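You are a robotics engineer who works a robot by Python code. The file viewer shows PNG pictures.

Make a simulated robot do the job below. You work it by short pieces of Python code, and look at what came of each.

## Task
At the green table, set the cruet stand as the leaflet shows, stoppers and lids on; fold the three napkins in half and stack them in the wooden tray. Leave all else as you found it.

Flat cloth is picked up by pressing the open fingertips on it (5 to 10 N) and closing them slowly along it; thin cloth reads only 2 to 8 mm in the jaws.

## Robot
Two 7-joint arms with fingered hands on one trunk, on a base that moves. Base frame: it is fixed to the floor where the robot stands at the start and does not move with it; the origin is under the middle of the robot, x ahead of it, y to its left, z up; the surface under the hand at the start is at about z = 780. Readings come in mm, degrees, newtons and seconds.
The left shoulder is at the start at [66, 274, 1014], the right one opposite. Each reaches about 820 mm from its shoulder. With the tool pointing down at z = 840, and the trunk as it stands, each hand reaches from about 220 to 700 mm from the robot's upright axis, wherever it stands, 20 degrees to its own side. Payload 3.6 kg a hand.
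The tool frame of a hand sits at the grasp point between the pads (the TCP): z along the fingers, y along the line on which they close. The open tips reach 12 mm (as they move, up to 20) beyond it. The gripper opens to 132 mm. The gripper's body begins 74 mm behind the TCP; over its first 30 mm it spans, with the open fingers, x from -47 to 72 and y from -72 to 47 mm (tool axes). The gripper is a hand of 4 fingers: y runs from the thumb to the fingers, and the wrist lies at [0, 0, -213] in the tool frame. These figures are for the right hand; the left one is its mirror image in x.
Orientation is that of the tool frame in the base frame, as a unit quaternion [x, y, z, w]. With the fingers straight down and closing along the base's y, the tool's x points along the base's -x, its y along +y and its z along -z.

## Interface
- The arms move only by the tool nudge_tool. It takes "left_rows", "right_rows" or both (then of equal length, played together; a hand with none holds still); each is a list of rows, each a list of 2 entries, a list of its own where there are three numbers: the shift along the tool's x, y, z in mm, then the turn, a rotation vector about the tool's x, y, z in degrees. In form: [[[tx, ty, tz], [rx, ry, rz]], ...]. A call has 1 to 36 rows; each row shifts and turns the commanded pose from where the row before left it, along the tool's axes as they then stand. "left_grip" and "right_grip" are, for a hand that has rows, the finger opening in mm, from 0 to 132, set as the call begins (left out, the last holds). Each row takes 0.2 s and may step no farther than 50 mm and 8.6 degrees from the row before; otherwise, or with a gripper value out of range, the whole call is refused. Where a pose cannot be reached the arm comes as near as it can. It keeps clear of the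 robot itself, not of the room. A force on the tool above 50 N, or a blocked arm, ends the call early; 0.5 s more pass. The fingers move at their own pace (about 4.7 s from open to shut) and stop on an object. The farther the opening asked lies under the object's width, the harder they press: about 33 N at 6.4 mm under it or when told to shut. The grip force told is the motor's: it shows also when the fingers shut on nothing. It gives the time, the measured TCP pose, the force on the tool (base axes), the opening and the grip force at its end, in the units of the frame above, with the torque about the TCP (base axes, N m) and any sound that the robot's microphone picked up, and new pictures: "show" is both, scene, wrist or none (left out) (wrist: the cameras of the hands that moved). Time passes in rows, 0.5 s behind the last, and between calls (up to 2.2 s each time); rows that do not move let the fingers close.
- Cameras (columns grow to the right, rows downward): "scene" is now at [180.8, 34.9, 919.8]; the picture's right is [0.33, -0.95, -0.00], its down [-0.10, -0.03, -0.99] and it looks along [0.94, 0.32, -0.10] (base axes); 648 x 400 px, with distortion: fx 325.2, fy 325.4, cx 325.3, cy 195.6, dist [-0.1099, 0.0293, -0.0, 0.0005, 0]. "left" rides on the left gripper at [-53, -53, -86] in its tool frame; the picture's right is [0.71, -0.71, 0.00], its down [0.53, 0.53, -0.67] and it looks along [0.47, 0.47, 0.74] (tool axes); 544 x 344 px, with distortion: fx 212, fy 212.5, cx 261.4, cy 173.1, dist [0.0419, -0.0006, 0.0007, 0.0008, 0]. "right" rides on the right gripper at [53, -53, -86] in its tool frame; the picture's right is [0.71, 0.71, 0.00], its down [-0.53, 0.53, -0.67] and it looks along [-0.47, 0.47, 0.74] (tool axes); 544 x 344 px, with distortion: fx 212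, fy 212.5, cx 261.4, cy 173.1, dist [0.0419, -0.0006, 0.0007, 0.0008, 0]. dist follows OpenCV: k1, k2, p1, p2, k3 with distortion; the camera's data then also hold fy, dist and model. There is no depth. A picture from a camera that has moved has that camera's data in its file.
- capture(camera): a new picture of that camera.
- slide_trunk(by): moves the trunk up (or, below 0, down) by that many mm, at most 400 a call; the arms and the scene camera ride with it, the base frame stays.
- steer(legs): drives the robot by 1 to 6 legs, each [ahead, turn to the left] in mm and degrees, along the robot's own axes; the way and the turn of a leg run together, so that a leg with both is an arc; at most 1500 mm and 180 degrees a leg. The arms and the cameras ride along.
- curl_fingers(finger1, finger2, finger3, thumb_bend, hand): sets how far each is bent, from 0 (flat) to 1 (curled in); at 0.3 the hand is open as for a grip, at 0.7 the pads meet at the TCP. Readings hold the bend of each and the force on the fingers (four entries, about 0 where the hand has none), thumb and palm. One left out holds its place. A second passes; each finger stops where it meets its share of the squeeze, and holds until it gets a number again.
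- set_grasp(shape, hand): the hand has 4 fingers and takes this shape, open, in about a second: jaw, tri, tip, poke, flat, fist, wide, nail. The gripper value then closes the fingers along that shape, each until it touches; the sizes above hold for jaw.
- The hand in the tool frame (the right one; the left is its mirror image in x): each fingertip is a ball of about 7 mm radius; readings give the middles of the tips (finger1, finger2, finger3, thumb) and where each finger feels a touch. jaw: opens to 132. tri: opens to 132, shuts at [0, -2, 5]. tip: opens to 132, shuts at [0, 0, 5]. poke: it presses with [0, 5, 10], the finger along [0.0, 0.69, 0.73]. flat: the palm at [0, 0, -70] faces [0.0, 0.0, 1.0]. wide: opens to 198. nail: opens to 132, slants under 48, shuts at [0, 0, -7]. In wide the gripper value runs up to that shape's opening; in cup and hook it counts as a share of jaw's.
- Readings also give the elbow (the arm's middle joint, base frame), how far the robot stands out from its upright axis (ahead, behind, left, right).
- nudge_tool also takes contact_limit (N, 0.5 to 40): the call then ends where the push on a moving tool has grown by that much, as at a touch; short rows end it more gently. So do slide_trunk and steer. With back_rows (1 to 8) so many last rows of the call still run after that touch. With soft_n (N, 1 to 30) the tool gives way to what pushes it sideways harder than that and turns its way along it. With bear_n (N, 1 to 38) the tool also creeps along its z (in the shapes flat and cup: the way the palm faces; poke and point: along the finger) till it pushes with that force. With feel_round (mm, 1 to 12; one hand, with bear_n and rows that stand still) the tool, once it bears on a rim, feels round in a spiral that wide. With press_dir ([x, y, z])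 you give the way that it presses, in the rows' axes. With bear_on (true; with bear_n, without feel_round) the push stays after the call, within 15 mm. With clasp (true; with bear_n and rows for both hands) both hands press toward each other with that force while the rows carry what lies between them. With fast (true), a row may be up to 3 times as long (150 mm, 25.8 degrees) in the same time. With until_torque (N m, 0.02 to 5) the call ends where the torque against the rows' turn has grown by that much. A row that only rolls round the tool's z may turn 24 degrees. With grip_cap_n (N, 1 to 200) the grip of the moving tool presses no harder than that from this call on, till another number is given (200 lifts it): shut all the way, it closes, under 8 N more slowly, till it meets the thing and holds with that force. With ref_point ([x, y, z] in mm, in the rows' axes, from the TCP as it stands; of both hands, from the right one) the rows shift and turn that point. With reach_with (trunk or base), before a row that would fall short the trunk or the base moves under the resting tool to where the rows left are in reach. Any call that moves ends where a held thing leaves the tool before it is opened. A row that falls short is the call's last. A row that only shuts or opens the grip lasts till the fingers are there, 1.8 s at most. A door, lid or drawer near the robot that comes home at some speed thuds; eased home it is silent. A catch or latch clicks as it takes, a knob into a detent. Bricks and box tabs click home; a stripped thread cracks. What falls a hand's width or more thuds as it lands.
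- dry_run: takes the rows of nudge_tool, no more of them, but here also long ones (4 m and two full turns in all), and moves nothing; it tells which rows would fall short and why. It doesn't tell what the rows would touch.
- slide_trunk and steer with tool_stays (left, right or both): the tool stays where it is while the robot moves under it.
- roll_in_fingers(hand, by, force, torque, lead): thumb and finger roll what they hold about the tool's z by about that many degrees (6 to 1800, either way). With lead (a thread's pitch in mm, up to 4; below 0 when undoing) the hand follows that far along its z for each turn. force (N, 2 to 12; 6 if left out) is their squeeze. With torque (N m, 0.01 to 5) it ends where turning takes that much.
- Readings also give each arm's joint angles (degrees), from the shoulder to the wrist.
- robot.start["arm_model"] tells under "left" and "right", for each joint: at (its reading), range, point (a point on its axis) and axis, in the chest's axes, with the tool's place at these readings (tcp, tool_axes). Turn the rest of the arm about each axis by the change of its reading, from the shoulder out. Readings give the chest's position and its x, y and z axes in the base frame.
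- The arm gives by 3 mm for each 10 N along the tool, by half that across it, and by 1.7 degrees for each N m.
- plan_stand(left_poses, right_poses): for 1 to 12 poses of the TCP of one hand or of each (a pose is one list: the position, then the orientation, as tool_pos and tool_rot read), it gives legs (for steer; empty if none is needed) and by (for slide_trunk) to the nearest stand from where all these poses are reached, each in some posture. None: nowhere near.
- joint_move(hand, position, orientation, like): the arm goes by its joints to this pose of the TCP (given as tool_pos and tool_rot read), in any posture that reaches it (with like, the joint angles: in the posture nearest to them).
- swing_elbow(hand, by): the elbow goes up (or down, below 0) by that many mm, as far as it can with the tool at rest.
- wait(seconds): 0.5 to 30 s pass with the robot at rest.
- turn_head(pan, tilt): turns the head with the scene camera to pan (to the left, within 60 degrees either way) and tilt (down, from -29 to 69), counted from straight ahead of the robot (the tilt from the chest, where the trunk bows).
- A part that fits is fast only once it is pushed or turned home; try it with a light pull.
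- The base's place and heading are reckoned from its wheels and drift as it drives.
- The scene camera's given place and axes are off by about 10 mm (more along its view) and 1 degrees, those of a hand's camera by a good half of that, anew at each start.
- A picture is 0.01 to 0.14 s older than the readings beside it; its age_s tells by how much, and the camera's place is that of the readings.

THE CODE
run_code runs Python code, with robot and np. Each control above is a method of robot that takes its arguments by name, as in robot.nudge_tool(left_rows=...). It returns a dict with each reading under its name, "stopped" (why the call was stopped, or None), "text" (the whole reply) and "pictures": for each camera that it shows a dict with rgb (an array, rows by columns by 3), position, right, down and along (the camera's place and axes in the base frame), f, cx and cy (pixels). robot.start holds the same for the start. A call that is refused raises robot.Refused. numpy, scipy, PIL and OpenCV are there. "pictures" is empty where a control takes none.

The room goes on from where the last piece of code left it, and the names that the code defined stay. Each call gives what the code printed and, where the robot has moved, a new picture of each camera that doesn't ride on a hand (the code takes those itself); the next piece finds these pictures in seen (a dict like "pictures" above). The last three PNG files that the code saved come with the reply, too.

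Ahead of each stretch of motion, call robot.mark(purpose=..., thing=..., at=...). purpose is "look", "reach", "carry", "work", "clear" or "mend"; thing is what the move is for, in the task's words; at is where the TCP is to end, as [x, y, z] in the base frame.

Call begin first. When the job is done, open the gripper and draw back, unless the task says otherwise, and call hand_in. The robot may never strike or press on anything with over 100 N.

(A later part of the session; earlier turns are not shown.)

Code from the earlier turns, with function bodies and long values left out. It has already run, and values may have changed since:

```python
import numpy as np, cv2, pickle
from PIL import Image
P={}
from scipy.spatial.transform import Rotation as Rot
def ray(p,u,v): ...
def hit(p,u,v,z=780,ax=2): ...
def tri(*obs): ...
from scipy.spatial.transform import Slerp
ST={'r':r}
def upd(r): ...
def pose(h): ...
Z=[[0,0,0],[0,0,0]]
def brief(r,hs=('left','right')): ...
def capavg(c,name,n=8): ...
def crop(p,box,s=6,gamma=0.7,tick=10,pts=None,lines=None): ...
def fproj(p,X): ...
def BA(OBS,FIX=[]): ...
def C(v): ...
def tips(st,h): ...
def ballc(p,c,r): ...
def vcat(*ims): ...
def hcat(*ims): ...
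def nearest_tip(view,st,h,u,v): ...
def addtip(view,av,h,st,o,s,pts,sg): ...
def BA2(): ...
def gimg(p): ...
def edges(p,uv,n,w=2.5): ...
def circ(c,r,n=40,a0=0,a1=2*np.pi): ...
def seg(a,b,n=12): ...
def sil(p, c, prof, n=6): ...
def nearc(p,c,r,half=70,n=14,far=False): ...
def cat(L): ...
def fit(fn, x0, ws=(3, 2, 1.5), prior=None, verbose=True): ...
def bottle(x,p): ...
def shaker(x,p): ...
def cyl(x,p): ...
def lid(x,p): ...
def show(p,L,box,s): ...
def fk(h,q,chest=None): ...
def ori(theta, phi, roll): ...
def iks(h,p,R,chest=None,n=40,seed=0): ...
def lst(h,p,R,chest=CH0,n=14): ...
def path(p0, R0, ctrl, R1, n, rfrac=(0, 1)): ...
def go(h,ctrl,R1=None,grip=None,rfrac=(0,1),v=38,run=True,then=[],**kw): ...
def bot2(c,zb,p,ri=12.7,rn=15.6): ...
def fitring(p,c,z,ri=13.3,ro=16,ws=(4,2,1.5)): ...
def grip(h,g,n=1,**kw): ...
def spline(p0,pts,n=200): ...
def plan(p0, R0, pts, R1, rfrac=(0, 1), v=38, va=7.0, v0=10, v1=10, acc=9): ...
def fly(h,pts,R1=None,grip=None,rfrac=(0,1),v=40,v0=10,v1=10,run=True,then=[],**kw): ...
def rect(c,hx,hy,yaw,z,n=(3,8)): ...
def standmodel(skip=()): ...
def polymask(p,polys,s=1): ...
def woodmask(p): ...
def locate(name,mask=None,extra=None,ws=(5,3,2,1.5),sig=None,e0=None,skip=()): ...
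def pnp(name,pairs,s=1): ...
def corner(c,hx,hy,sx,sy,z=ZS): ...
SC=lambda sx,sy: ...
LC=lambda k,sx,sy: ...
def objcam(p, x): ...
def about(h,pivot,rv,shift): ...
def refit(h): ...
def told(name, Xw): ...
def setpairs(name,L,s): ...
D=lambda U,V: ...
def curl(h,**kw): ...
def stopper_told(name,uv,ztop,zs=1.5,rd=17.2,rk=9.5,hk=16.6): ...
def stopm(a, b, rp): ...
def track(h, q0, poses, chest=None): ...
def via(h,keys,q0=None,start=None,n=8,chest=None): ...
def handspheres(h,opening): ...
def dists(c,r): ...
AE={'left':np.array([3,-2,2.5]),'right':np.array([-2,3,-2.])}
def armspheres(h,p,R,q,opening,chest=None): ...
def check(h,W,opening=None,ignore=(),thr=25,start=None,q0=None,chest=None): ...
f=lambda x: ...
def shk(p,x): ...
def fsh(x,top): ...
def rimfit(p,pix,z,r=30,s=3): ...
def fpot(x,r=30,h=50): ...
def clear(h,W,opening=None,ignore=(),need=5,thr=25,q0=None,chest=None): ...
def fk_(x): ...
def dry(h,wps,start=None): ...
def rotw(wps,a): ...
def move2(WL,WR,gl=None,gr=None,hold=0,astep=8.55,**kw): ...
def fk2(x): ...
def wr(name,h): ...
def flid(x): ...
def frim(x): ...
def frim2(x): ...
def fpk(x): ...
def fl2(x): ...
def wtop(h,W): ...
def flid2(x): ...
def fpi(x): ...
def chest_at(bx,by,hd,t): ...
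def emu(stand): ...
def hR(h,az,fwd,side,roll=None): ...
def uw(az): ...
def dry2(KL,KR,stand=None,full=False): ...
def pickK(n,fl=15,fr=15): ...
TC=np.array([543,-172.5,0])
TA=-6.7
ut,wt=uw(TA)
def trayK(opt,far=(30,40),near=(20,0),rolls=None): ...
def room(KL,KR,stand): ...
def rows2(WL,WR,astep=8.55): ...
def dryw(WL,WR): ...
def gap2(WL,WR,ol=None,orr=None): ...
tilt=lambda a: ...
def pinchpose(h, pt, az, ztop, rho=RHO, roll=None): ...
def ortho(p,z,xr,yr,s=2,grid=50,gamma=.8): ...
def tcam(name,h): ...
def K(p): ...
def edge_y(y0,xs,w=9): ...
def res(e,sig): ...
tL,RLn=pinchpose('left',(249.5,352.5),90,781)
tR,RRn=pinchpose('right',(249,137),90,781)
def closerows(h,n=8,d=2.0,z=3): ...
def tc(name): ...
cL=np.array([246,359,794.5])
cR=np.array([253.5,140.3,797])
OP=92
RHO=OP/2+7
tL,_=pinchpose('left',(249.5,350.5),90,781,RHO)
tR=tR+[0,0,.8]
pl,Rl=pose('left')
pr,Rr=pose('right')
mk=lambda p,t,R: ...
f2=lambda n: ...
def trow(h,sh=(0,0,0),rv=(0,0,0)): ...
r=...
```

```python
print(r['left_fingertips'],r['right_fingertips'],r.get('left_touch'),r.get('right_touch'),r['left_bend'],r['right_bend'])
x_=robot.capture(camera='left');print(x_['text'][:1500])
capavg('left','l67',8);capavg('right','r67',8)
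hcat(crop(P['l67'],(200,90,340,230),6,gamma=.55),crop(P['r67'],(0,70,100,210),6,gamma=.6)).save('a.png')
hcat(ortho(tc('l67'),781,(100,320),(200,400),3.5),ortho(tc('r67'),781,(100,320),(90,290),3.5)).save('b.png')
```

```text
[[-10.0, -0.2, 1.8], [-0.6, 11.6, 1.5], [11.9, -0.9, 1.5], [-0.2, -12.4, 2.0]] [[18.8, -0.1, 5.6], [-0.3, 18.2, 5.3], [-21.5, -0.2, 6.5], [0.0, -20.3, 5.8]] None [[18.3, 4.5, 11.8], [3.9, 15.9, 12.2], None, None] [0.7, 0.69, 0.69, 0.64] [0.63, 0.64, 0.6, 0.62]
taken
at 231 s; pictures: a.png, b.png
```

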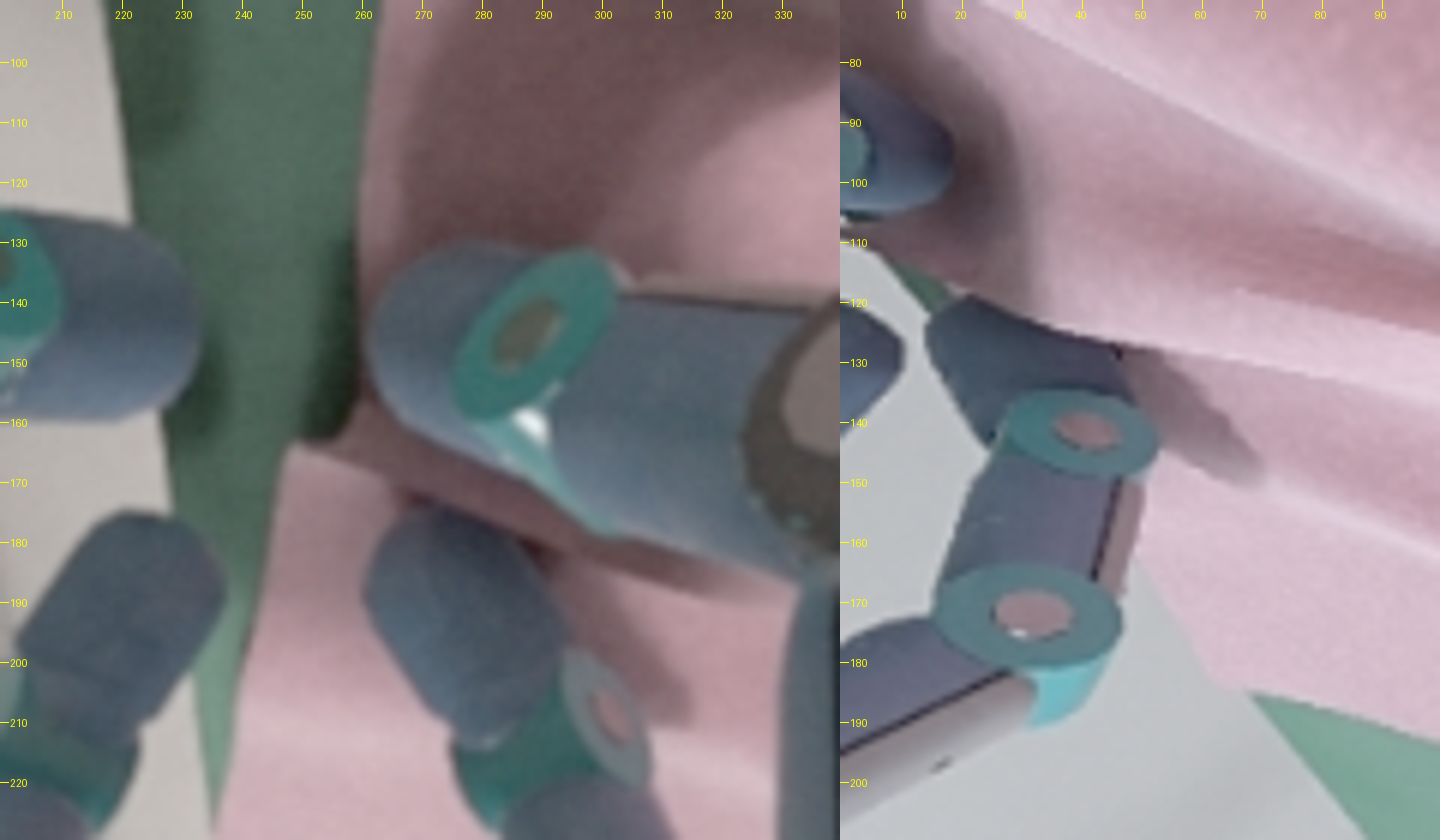

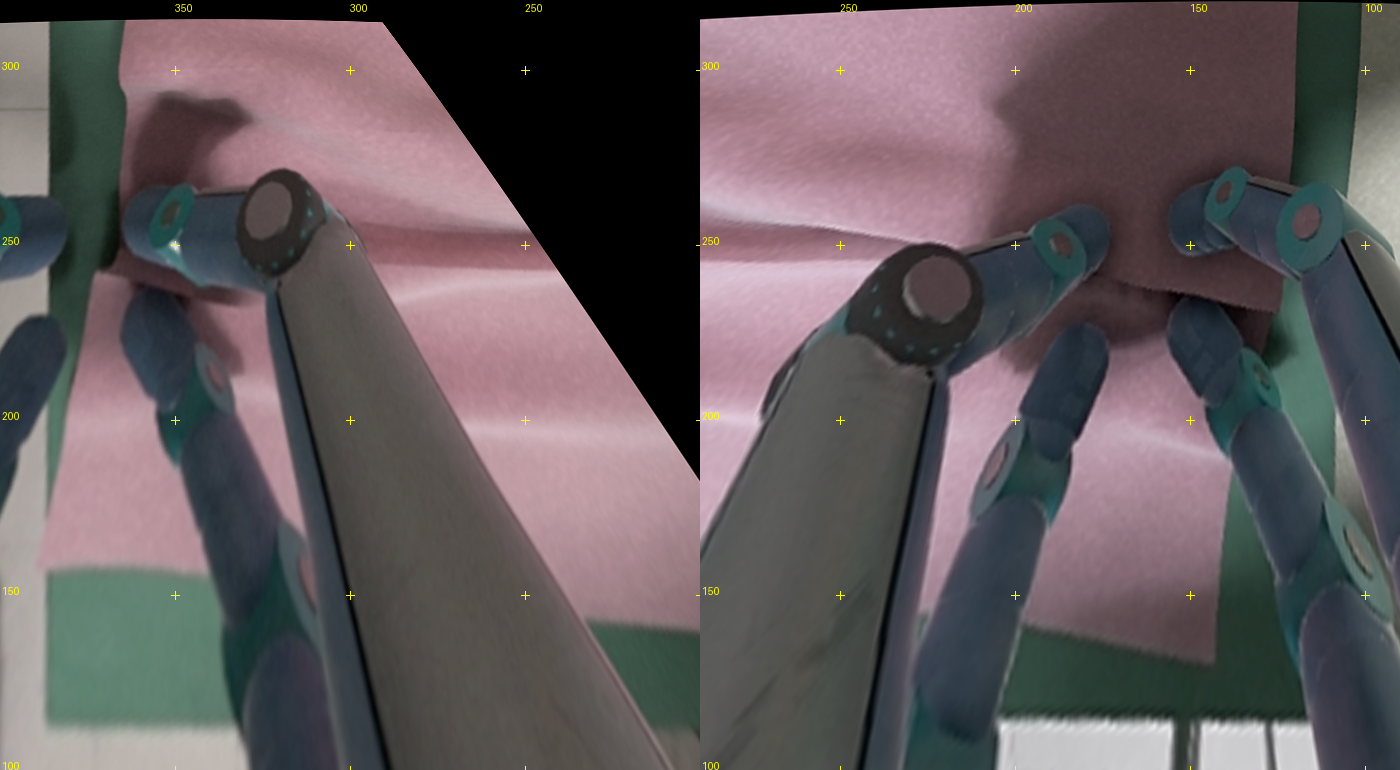

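```python
robot.mark(purpose='work',thing='pink napkin',at=[246,361,793])
r=upd(robot.nudge_tool(left_rows=[Z]*3,right_rows=[Z]*3,bear_n=7));brief(r)
r=upd(robot.nudge_tool(left_rows=closerows('left',3,2.0,4),right_rows=closerows('right',3,2.0,4),left_grip=0,right_grip=0,bear_n=7,grip_cap_n=20));brief(r)
print(r['left_fingertips'],r['right_fingertips'],r.get('left_touch'),r.get('right_touch'),r['left_bend'],r['right_bend'])
capavg('left','l68',6);capavg('right','r68',6)
vcat(Image.fromarray(P['l68']['rgb']).resize((1088,688)),Image.fromarray(P['r68']['rgb']).resize((1088,688))).save('b.png')
hcat(crop(P['l68'],(190,90,340,240),5,gamma=.55),crop(P['r68'],(190,90,340,240),5,gamma=.55)).save('a.png')
```

```text
t 231.6 stopped None
left [245.9, 369.0, 794.5] [-0.38, 0.916, 0.121, 0.049] F [-0.9, 4.9, 10.8] T [-0.21, 0.07, 0.03] open 26.6 g 0.1 ff [0.1, 0.0, 0.1, 0.0, 4.2, 0.0] q [42.4, 70.0, -57.5, 137.3, -118.6, 100.1, 19.2] elb [98.0, 560.9, 1030.0]
right [253.9, 156.7, 796.8] [0.917, -0.376, -0.037, -0.129] F [0.7, 0.2, 7.3] T [-0.09, 0.05, 0.02] open 27.8 g 0.1 ff [1.3, 1.8, 0.1, 0.0, 0.1, 0.0] q [77.1, 5.9, -80.1, 102.7, 61.9, -77.3, -103.7] elb [370.0, -160.9, 1015.0]
["left joints allow a turn about the tool's z of: [200.0, -160.0]", "right joints allow a turn about the tool's z of: [160.0, -80.0]"]
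t 233.5 stopped None
left [246.9, 361.2, 793.0] [-0.38, 0.916, 0.121, 0.05] F [1.6, 0.8, 6.7] T [-0.18, 0.14, 0.06] open 0.0 g 19.5 ff [0.1, 0.0, 0.0, 0.1, 0.8, 0.0] q [42.9, 68.4, -58.0, 137.4, -119.0, 101.1, 20.4] elb [104.9, 556.8, 1024.0]
right [252.2, 149.8, 797.6] [0.917, -0.375, -0.037, -0.131] F [-0.5, -1.2, 9.1] T [0.01, 0.0, 0.03] open 0.0 g 19.8 ff [0.1, 0.0, 0.1, 0.0, 0.1, 0.0] q [76.9, 6.9, -80.3, 104.7, 61.5, -77.5, -103.0] elb [372.9, -166.8, 1015.2]
["left joints allow a turn about the tool's z of: [200.0, -160.0]", "right joints allow a turn about the tool's z of: [160.0, -80.0]"]
[[-5.5, 0.1, 6.9], [-0.3, 4.3, 6.2], [4.9, -0.1, 5.1], [-0.3, -8.8, 6.2]] [[8.1, 0.3, 7.3], [0.3, 7.7, 6.8], [-3.5, -0.4, 8.1], [0.2, -1.8, 3.4]] [None, None, None, [4.1, -9.6, 13.2]] None [0.69, 0.7, 0.71, 0.69] [0.69, 0.68, 0.7, 0.7]
at 235 s; pictures: scene, b.png, a.png
```

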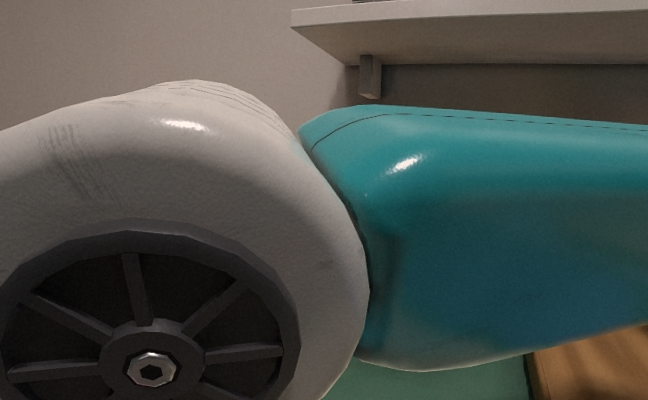

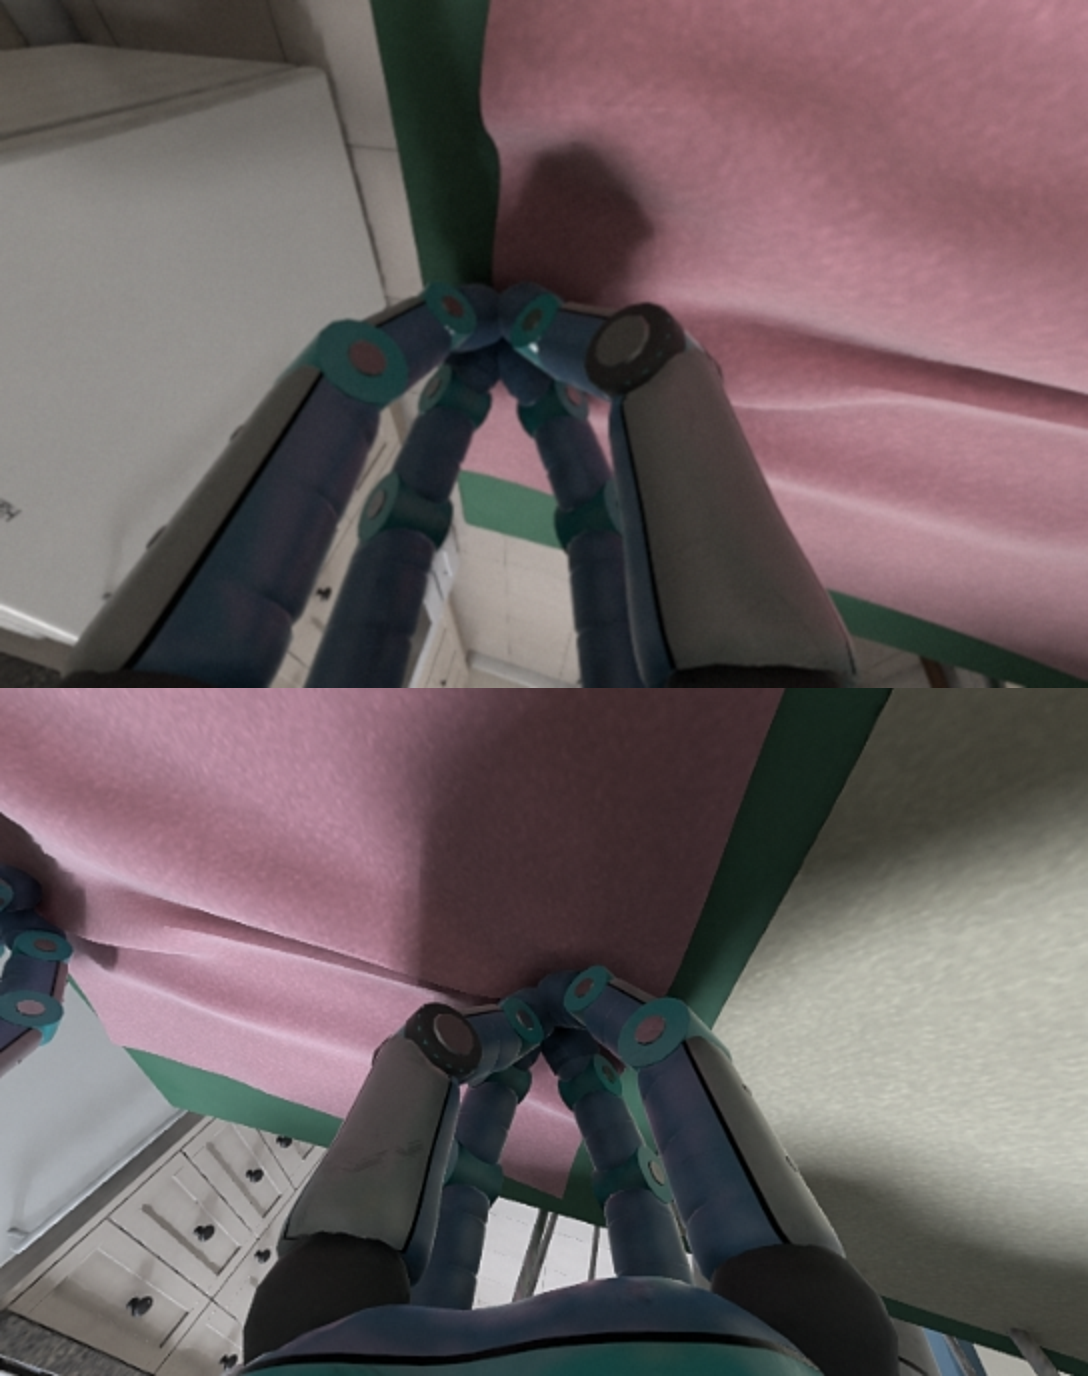

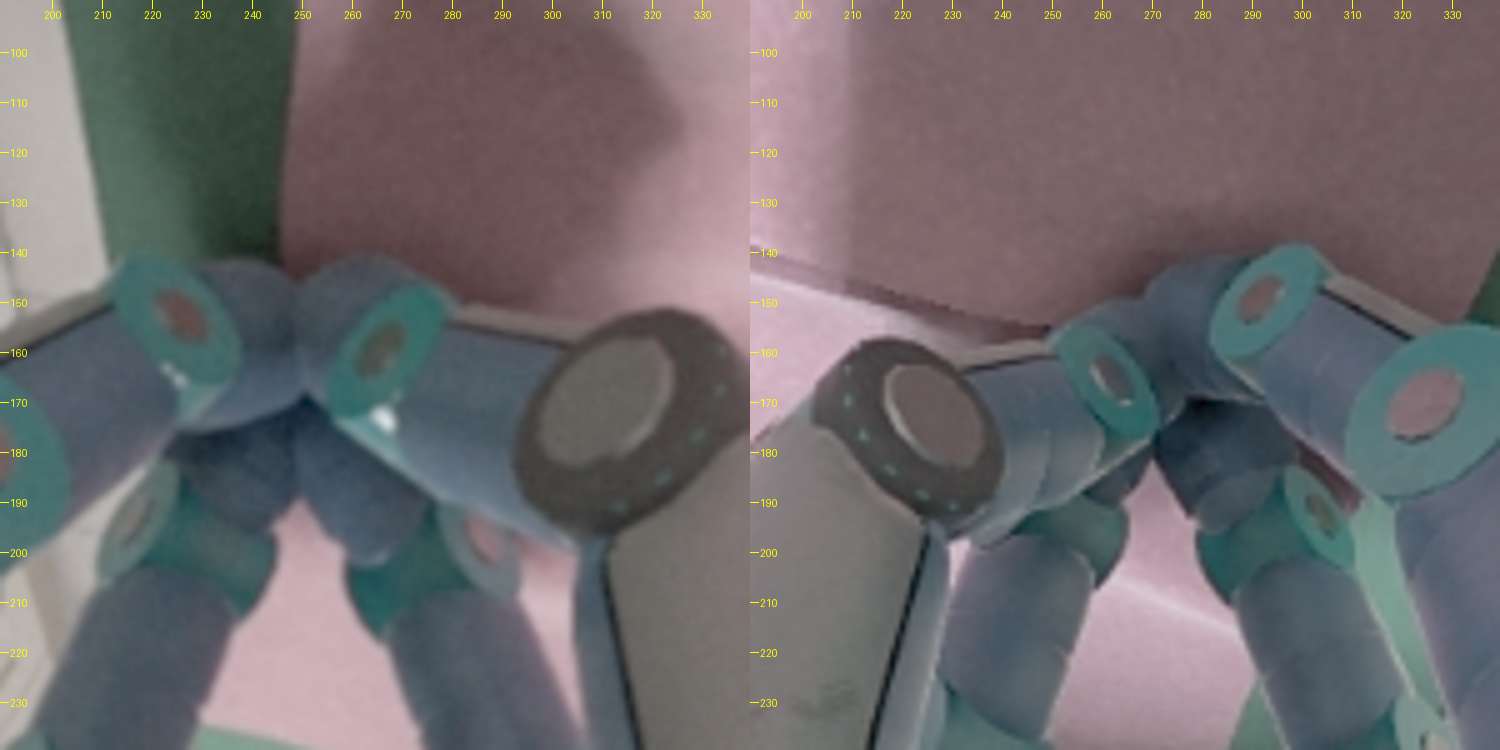

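```python
pl,Rl=pose('left');pr,Rr=pose('right')
robot.mark(purpose='work',thing='pink napkin',at=list(pl+[0,0,140]))
zs=[3,6,10,15,21,28]
r=move2([(pl+[0,0,z],Rl) for z in zs],[(pr+[0,0,z],Rr) for z in zs]);print(r['left_fingertips'],r['right_fingertips'])
capavg('left','l69',6);capavg('right','r69',6)
vcat(Image.fromarray(P['l69']['rgb']).resize((1088,688)),Image.fromarray(P['r69']['rgb']).resize((1088,688))).save('b.png')
```

```text
t 236.5 stopped None
left [246.8, 362.1, 818.5] [-0.379, 0.916, 0.121, 0.048] F [0.6, 0.6, -0.1] T [-0.08, 0.09, 0.03] open 0.0 g 9.0 ff [0.0, 0.1, 0.1, 0.0, 0.0, 0.1] q [45.2, 70.0, -55.2, 139.3, -113.8, 103.1, 20.9] elb [106.9, 559.9, 1038.8]
right [252.9, 149.6, 821.8] [0.917, -0.376, -0.038, -0.128] F [0.2, -0.1, -0.1] T [-0.01, 0.02, 0.02] open 0.0 g 8.2 ff [0.0, 0.1, 0.1, 0.0, 0.0, 0.1] q [79.1, 7.4, -77.7, 106.1, 64.3, -79.7, -102.4] elb [375.9, -165.1, 1028.0]
["left joints allow a turn about the tool's z of: [200.0, -150.0]", "right joints allow a turn about the tool's z of: [170.0, -80.0]"]
[[-6.7, 0.0, 7.1], [-0.3, 5.3, 8.3], [5.7, 0.4, 5.3], [-0.3, -8.8, 6.2]] [[8.9, -0.1, 7.2], [0.7, 8.2, 7.2], [-5.5, -0.4, 9.1], [0.2, -1.8, 3.4]]
at 240 s; pictures: scene, b.png
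```

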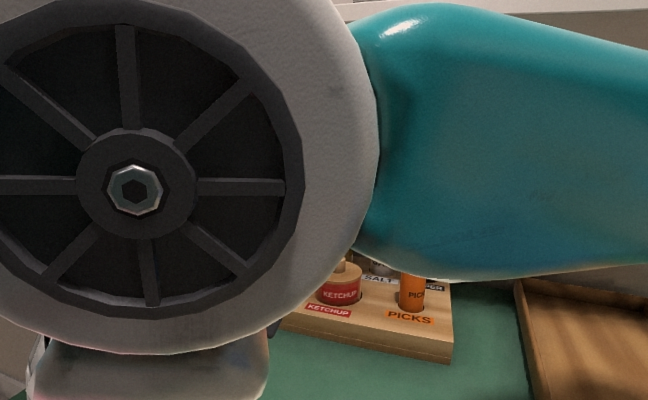

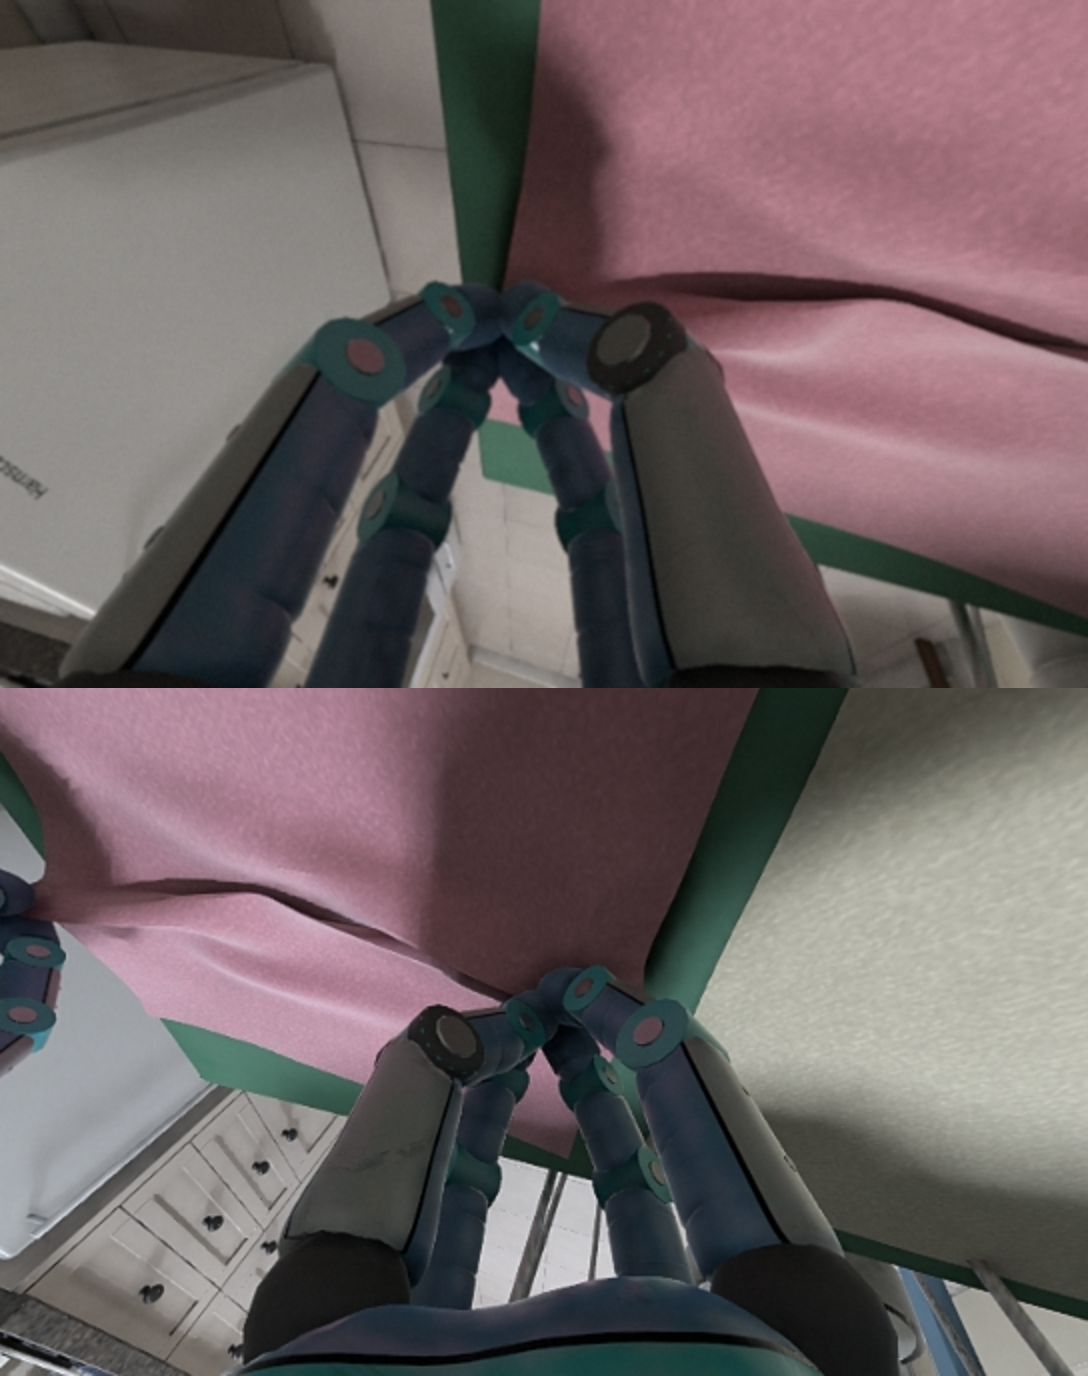

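```python
pl,Rl=pose('left');pr,Rr=pose('right')
zs=[(5,1),(13,2),(23,3),(34,3),(44,3),(50,3)]
r=move2([(pl+[0,d,z],Rl) for z,d in zs],[(pr+[0,-d,z],Rr) for z,d in zs]);print(r['left_fingertips'],r['right_fingertips'])
capavg('left','l70',3);capavg('right','r70',3)
vcat(Image.fromarray(P['l70']['rgb']).resize((1088,688)),Image.fromarray(P['r70']['rgb']).resize((1088,688))).save('b.png')
```

```text
t 244.6 stopped None
left [246.9, 364.9, 868.4] [-0.379, 0.916, 0.121, 0.047] F [1.0, 0.9, -0.1] T [-0.14, 0.14, 0.04] open 0.0 g 8.8 ff [0.0, 0.0, 0.0, 0.0, 0.0, 0.0] q [53.3, 74.8, -53.4, 141.8, -102.8, 103.8, 22.0] elb [111.1, 565.0, 1080.0]
right [253.5, 147.0, 871.7] [0.917, -0.376, -0.038, -0.128] F [0.6, -0.1, -0.1] T [0.03, 0.11, 0.04] open 0.0 g 9.0 ff [0.1, 0.0, 0.0, 0.0, 0.0, 0.0] q [83.5, 8.8, -72.0, 108.8, 70.0, -83.8, -101.4] elb [382.8, -164.0, 1056.0]
["left joints allow a turn about the tool's z of: [190.0, -150.0]", "right joints allow a turn about the tool's z of: [190.0, -70.0]"]
[[-6.7, 0.0, 7.1], [-0.3, 5.3, 8.3], [5.7, 0.4, 5.3], [-0.3, -8.8, 6.2]] [[8.8, 0.1, 7.0], [0.7, 8.2, 7.2], [-6.4, -0.7, 8.7], [-0.2, -1.1, 3.7]]
at 247 s; pictures: scene, b.png
```

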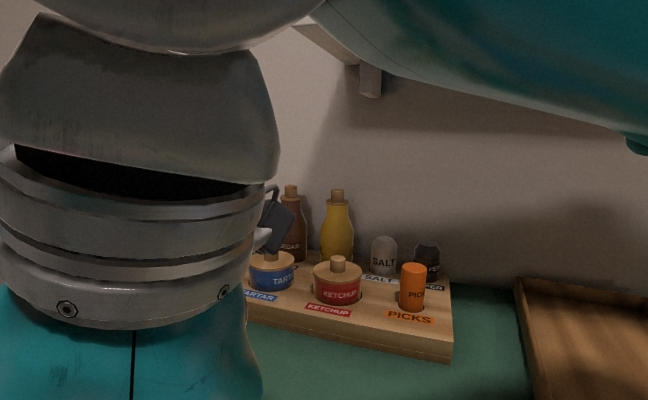

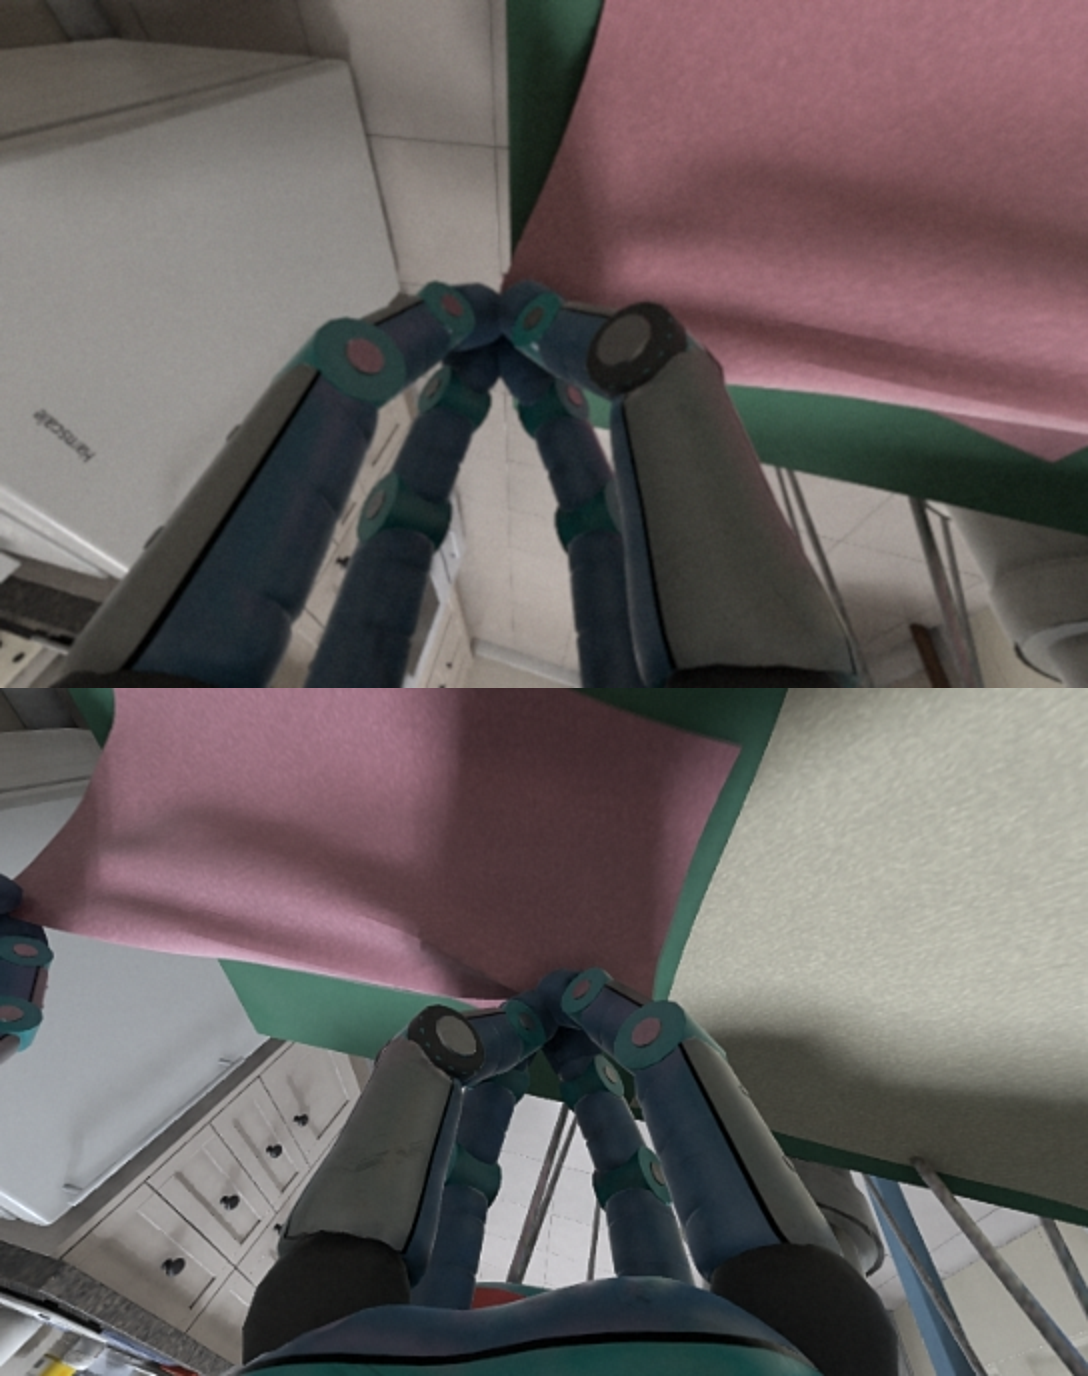

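```python
cr,cl=tc('r70'),tc('l70')
print('FR',hit(cr,370-.25,(745-688)/2-.25,781),'NR',hit(cl,1055/2,460/2,781),'pinch R',pose('right')[0]+AE['right']+pose('right')[1].apply([0,0,7]),'pinch L',pose('left')[0]+AE['left']+pose('left')[1].apply([0,0,7]))
hcat(ortho(cl,781,(100,330),(80,410),2.4),ortho(cr,781,(100,330),(80,410),2.4)).save('a.png')
```

```text
FR [302.56 109.73 781.  ] NR [156.74 145.96 781.  ] pinch R [248.69 151.34 866.45] pinch L [250.16 365.7  865.14]
at 247 s; pictures: a.png
```

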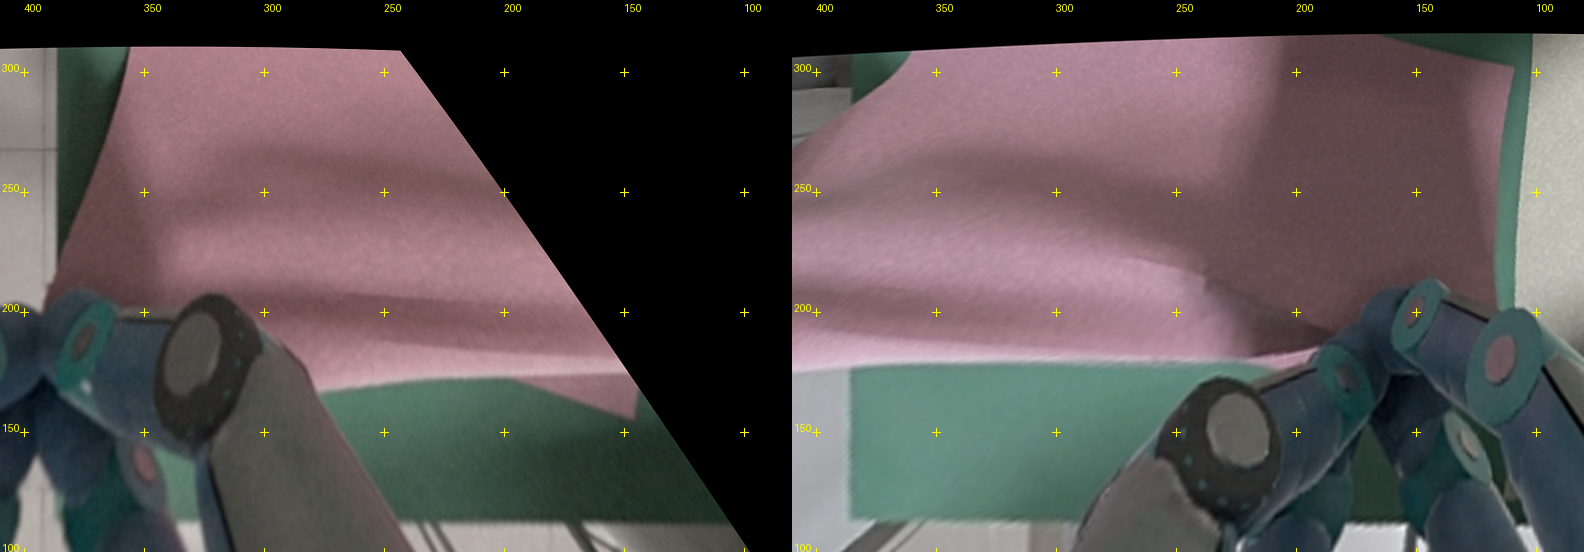

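```python
from scipy.interpolate import PchipInterpolator
PZ=np.array([0,0,7.]);ROLL={'left':45,'right':-45}
def npose(k):
    # k: cx,cy,az,d,zL,zR,fwdL,sideL,fwdR,sideR (true frame, pinch points)
    u,w=uw(k[2]);o=[]
    for h,sg,z,f,s in(('left',1,k[4],k[6],k[7]),('right',-1,k[5],k[8],k[9])):
        R=hR(h,k[2],f,s,ROLL[h]);o.append((np.array([k[0],k[1],z])+sg*u*np.sqrt(k[3]**2-(k[4]-k[5])**2)/2-AE[h]-R.apply(PZ),R))
    return o
def nstate():
    pp={h:pose(h)[0]+AE[h]+pose(h)[1].apply(PZ) for h in('left','right')};d=pp['left']-pp['right'];az=np.degrees(np.arctan2(d[1],d[0]));c=(pp['left']+pp['right'])/2;o=[c[0],c[1],az,np.linalg.norm(d),pp['left'][2],pp['right'][2]]
    for h in('left','right'):
        z=Rot.from_euler('z',-az,degrees=True).apply(pose(h)[1].apply([0,0,1]));o+=[np.degrees(np.arcsin(z[0])),np.degrees(np.arctan2(z[1],-z[2]))]
    return np.array(o)
def npath(keys,v=24,va=5.5,v0=5,v1=5,acc=5):
    Kk=np.array(keys,float);cost=lambda A,B:max(max(np.linalg.norm(a[0]-b[0]),np.degrees((a[1].inv()*b[1]).magnitude())*v/va) for a,b in zip(npose(A),npose(B)))
    t=np.r_[0,np.cumsum([cost(a,b) for a,b in zip(Kk[:-1],Kk[1:])])];f=PchipInterpolator(t,Kk,axis=0);tt=np.linspace(0,t[-1],160);F=f(tt)
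    s=np.r_[0,np.cumsum([cost(a,b) for a,b in zip(F[:-1],F[1:])])];L_=s[-1];S=[0]
    while S[-1]<L_:S.append(S[-1]+min(v,np.sqrt(v0**2+2*acc*S[-1]),np.sqrt(v1**2+1.4*acc*(L_-S[-1]))))
    S=np.array(S[1:])*L_/S[-1];ks=f(np.interp(S,s,tt));ps=[npose(k) for k in ks]
    return [(*p[0],50) for p in ps],[(*p[1],50) for p in ps],ks
def hang(ks,Lh=138):
    # lowest gap between the hanging napkin and the things on the table
    b={}
    for i,k in enumerate(ks):
        u,w=uw(k[2]);pts=np.array([[k[0],k[1],0]+u*a+w*bb+[0,0,(k[4]+k[5])/2+(k[4]-k[5])*a/k[3]-Lh] for a in np.linspace(-130,125,18) for bb in(-12,12)])
        for n,d in dists(pts,np.zeros(len(pts))).items():
            if n!='table' and d.min()<b.get(n,(25,))[0]:b[n]=(round(float(d.min())),i)
    return b
def room2(WL,WR,stand,thr=14):
    cp,cR=chest_at(*stand);ch=(cp,cR.as_matrix().T);o=[]
    for h,Kx in(('left',WL),('right',WR)):
        f=emu(stand);p,R=pose(h);p1,R1=f(*Kx[0][:2]);sl=Slerp([0,1],Rot.concatenate([R,R1]))
        q=track(h,ST['r'][h+'_joint angles'],[(p+(p1-p)*t,sl(t)) for t in np.linspace(.1,1,6)])[-1][0]
        T=track(h,q,[k[:2] for k in Kx],ch);b={}
        for i,((q,e),k) in enumerate(zip(T,Kx)):
            c,r_,nm=armspheres(h,np.array(k[0]),k[1],q,8,ch)
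            for n,d in dists(c,r_).items():
                j=np.argmin(d)
                if d[j]<b.get(n,(thr,))[0]:b[n]=(round(float(d[j])),nm[j],i)
        o.append((h[0],b,round(max(e for _,e in T),1),T[-1][0].round(0).tolist()))
    return o
k0=nstate();print(k0.round(1))
k1=k0.copy();k1[0]+=35;k1[4:6]=945;k1[3]-=1
WL0,WR0,_=npath([k0,k0+(k1-k0)*[.2,0,0,.5,.5,.5,0,0,0,0],k1],v=16);dryw(WL0,WR0)
def tk_(s,zl,zr,fl,sl,fr,sr,d=211,a=0):c=TC+wt*s+ut*a;return [c[0],c[1],TA,d,zl,zr,fl,sl,fr,sr]
for hd in(-18,-22,-26):
    Q=Rot.from_euler('z',hd-9.7,degrees=True);o=np.array([-1.3,-8.9,0]);k2=k1.copy();k2[:2]=(Q.apply(np.r_[k1[:2],0]-o)+o)[:2];k2[2]+=hd-9.7
    keys=[k2,[392,-70,28,212,945,948,22,-30,15,0],[450,-185,2,211,942,948,25,-50,17,-5],tk_(-62,938,948,25,-50,20,-10)]
    WL,WR,ks=npath(keys);sw=[tk_(-62,938,948,25,-50,20,-10),tk_(-66,908,908,25,-48,20,-12),tk_(-20,862,862,25,-40,20,-18),tk_(30,822,822,22,-30,20,-25),tk_(48,810,810,20,-25,20,-25)]
    WL2,WR2,ks2=npath(sw);st=(-1.3,-8.9,hd,110)
    print(hd,len(WL),len(WL2),hang(ks),room2(WL+WL2,WR+WR2,st),dry2((WL+WL2)[::2],(WR+WR2)[::2],st))
```

```text
[249.4 258.5  89.6 214.4 865.1 866.4  14.9   0.4  15.3  -1.5]
8 rows: every row is in reach
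-18 25 12 {'stand': (1, 9), 'tray': (0, 11)} [('l', {'shelf': (5, 'wrist', 19), 'tray': (-1, 'finger', 36)}, np.float64(0.0), [75.0, 29.0, -71.0, 60.0, -105.0, 50.0, -72.0]), ('r', {'tray': (0, 'finger', 36)}, np.float64(0.0), [86.0, 1.0, -82.0, 73.0, 56.0, -99.0, -62.0])] every row is in reach
-22 24 12 {'stand': (0, 8), 'tray': (0, 11)} [('l', {'shelf': (5, 'wrist', 18), 'tray': (-1, 'finger', 35)}, np.float64(0.0), [73.0, 36.0, -72.0, 68.0, -107.0, 50.0, -66.0]), ('r', {'tray': (0, 'finger', 35)}, np.float64(0.0), [87.0, -4.0, -83.0, 67.0, 56.0, -97.0, -65.0])] every row is in reach
-26 23 12 {'stand': (1, 7), 'tray': (0, 9)} [('l', {'shelf': (4, 'wrist', 17), 'tray': (-1, 'finger', 34)}, np.float64(0.0), [71.0, 43.0, -73.0, 75.0, -109.0, 50.0, -61.0]), ('r', {'tray': (0, 'finger', 34)}, np.float64(0.0), [89.0, -9.0, -83.0, 62.0, 56.0, -94.0, -69.0])] right hand would fall short: row 17, 18 (row 17: the arm would meet the robot's body; short by 6.0 mm and 1.0 degrees
at 254 s; pictures: scene
```

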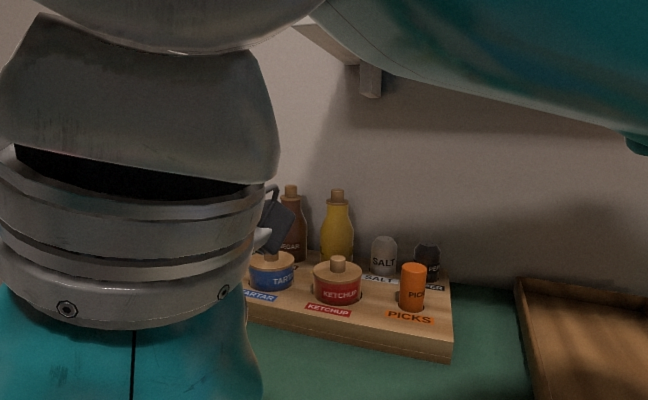

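```python
robot.mark(purpose='work',thing='pink napkin',at=list(WL0[-1][0]))
r=move2(WL0,WR0);print(r['left_fingertips'],r['right_fingertips'])
capavg('left','l71',2);capavg('right','r71',2)
vcat(Image.fromarray(P['l71']['rgb']).resize((1088,688)),Image.fromarray(P['r71']['rgb']).resize((1088,688))).save('b.png')
```

```text
t 256.5 stopped None
left [281.7, 365.1, 948.7] [-0.375, 0.918, 0.12, 0.046] F [0.8, 0.9, 0.5] T [-0.16, 0.12, 0.04] open 0.0 g 9.4 ff [0.1, 0.1, 0.1, 0.0, 0.0, 0.0] q [72.6, 77.7, -57.1, 134.9, -87.6, 104.6, 17.8] elb [131.1, 557.2, 1145.8]
right [287.8, 147.4, 950.6] [0.915, -0.379, -0.039, -0.129] F [0.3, 0.1, -0.2] T [-0.01, 0.04, 0.03] open 0.0 g 8.9 ff [0.0, 0.0, 0.0, 0.1, 0.0, 0.0] q [89.9, 12.4, -62.4, 105.3, 79.9, -88.7, -106.8] elb [391.9, -171.1, 1101.0]
["left joints allow a turn about the tool's z of: [190.0, -150.0]", "right joints allow a turn about the tool's z of: [290.0, -60.0]"]
[[-6.7, 0.0, 7.1], [-0.3, 5.3, 8.3], [5.7, 0.4, 5.3], [-0.3, -8.8, 6.2]] [[8.8, 0.1, 7.0], [0.3, 10.2, 7.9], [-6.4, -0.7, 8.7], [-0.2, -1.1, 3.7]]
at 258 s; pictures: scene, b.png
```

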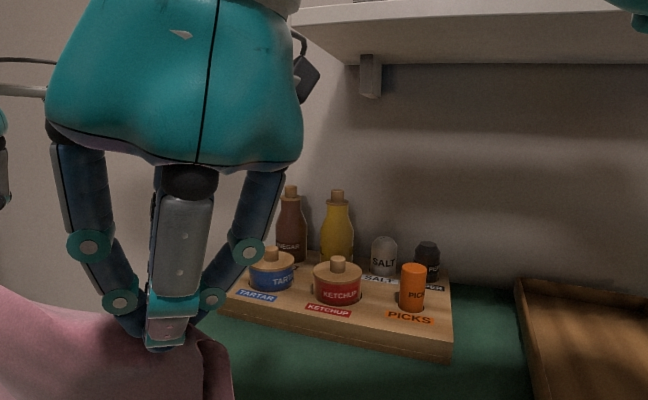

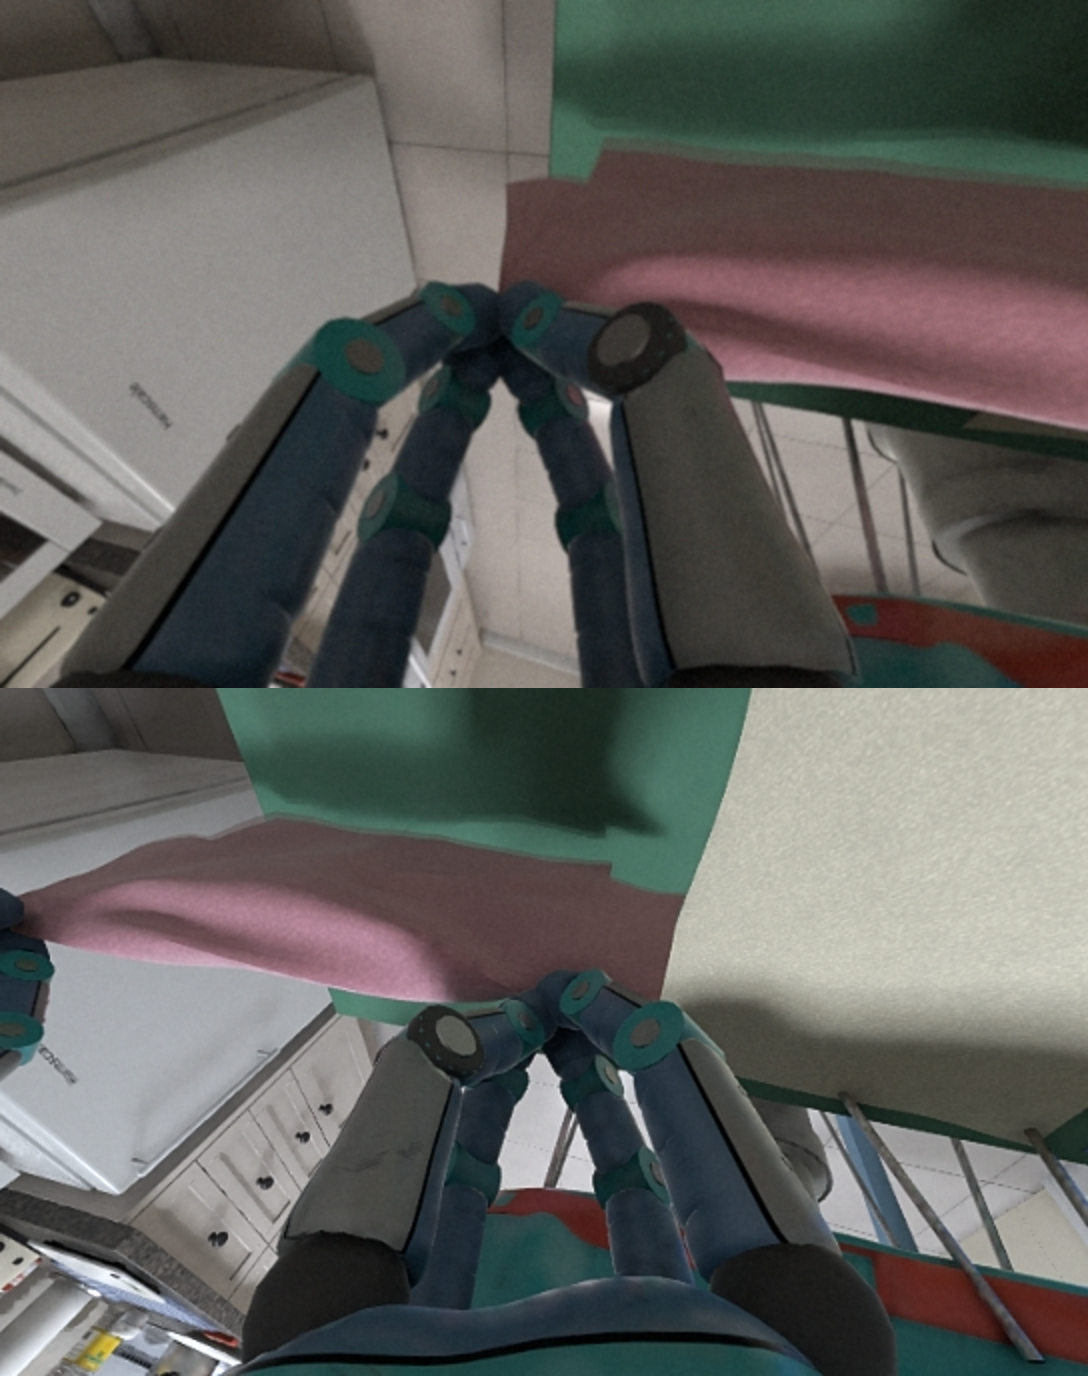

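```python
capavg('left','l71',2);capavg('right','r71',2)
cr,cl=tc('r71'),tc('l71'); print(nstate().round(1))
def onx(c,u,v,x):o,d=ray(c,u,v);return (o+d*(x-o[0])/d[0]).round(0)
for nm,c,(U,V) in(('left far',cl,(603,142)),('left near',cl,(508,183)),('right near',cr,(611,863-688)),('right far',cr,(685,893-688)),('left far (r)',cr,(268,817-688)),('left near (r)',cr,(150,843-688))):
    print(nm,[onx(c,U/2,V/2,x).tolist() for x in(280,285,290)])
vcat(crop(P['l71'],(200,30,544,230),4,gamma=.6),crop(P['r71'],(0,20,380,200),4,gamma=.6)).save('a.png')
```

```text
[284.  258.8  89.5 214.1 945.4 945.4  14.8   0.5  15.4  -1.4]
left far [[280.0, 359.0, 771.0], [285.0, 357.0, 788.0], [290.0, 356.0, 805.0]]
left near [[280.0, 394.0, 839.0], [285.0, 390.0, 851.0], [290.0, 386.0, 864.0]]
right near [[280.0, 149.0, 808.0], [285.0, 148.0, 823.0], [290.0, 147.0, 837.0]]
right far [[280.0, 112.0, 838.0], [285.0, 113.0, 851.0], [290.0, 115.0, 863.0]]
left far (r) [[280.0, 377.0, 789.0], [285.0, 361.0, 805.0], [290.0, 346.0, 821.0]]
left near (r) [[280.0, 398.0, 854.0], [285.0, 381.0, 866.0], [290.0, 364.0, 878.0]]
at 258 s; pictures: a.png
```

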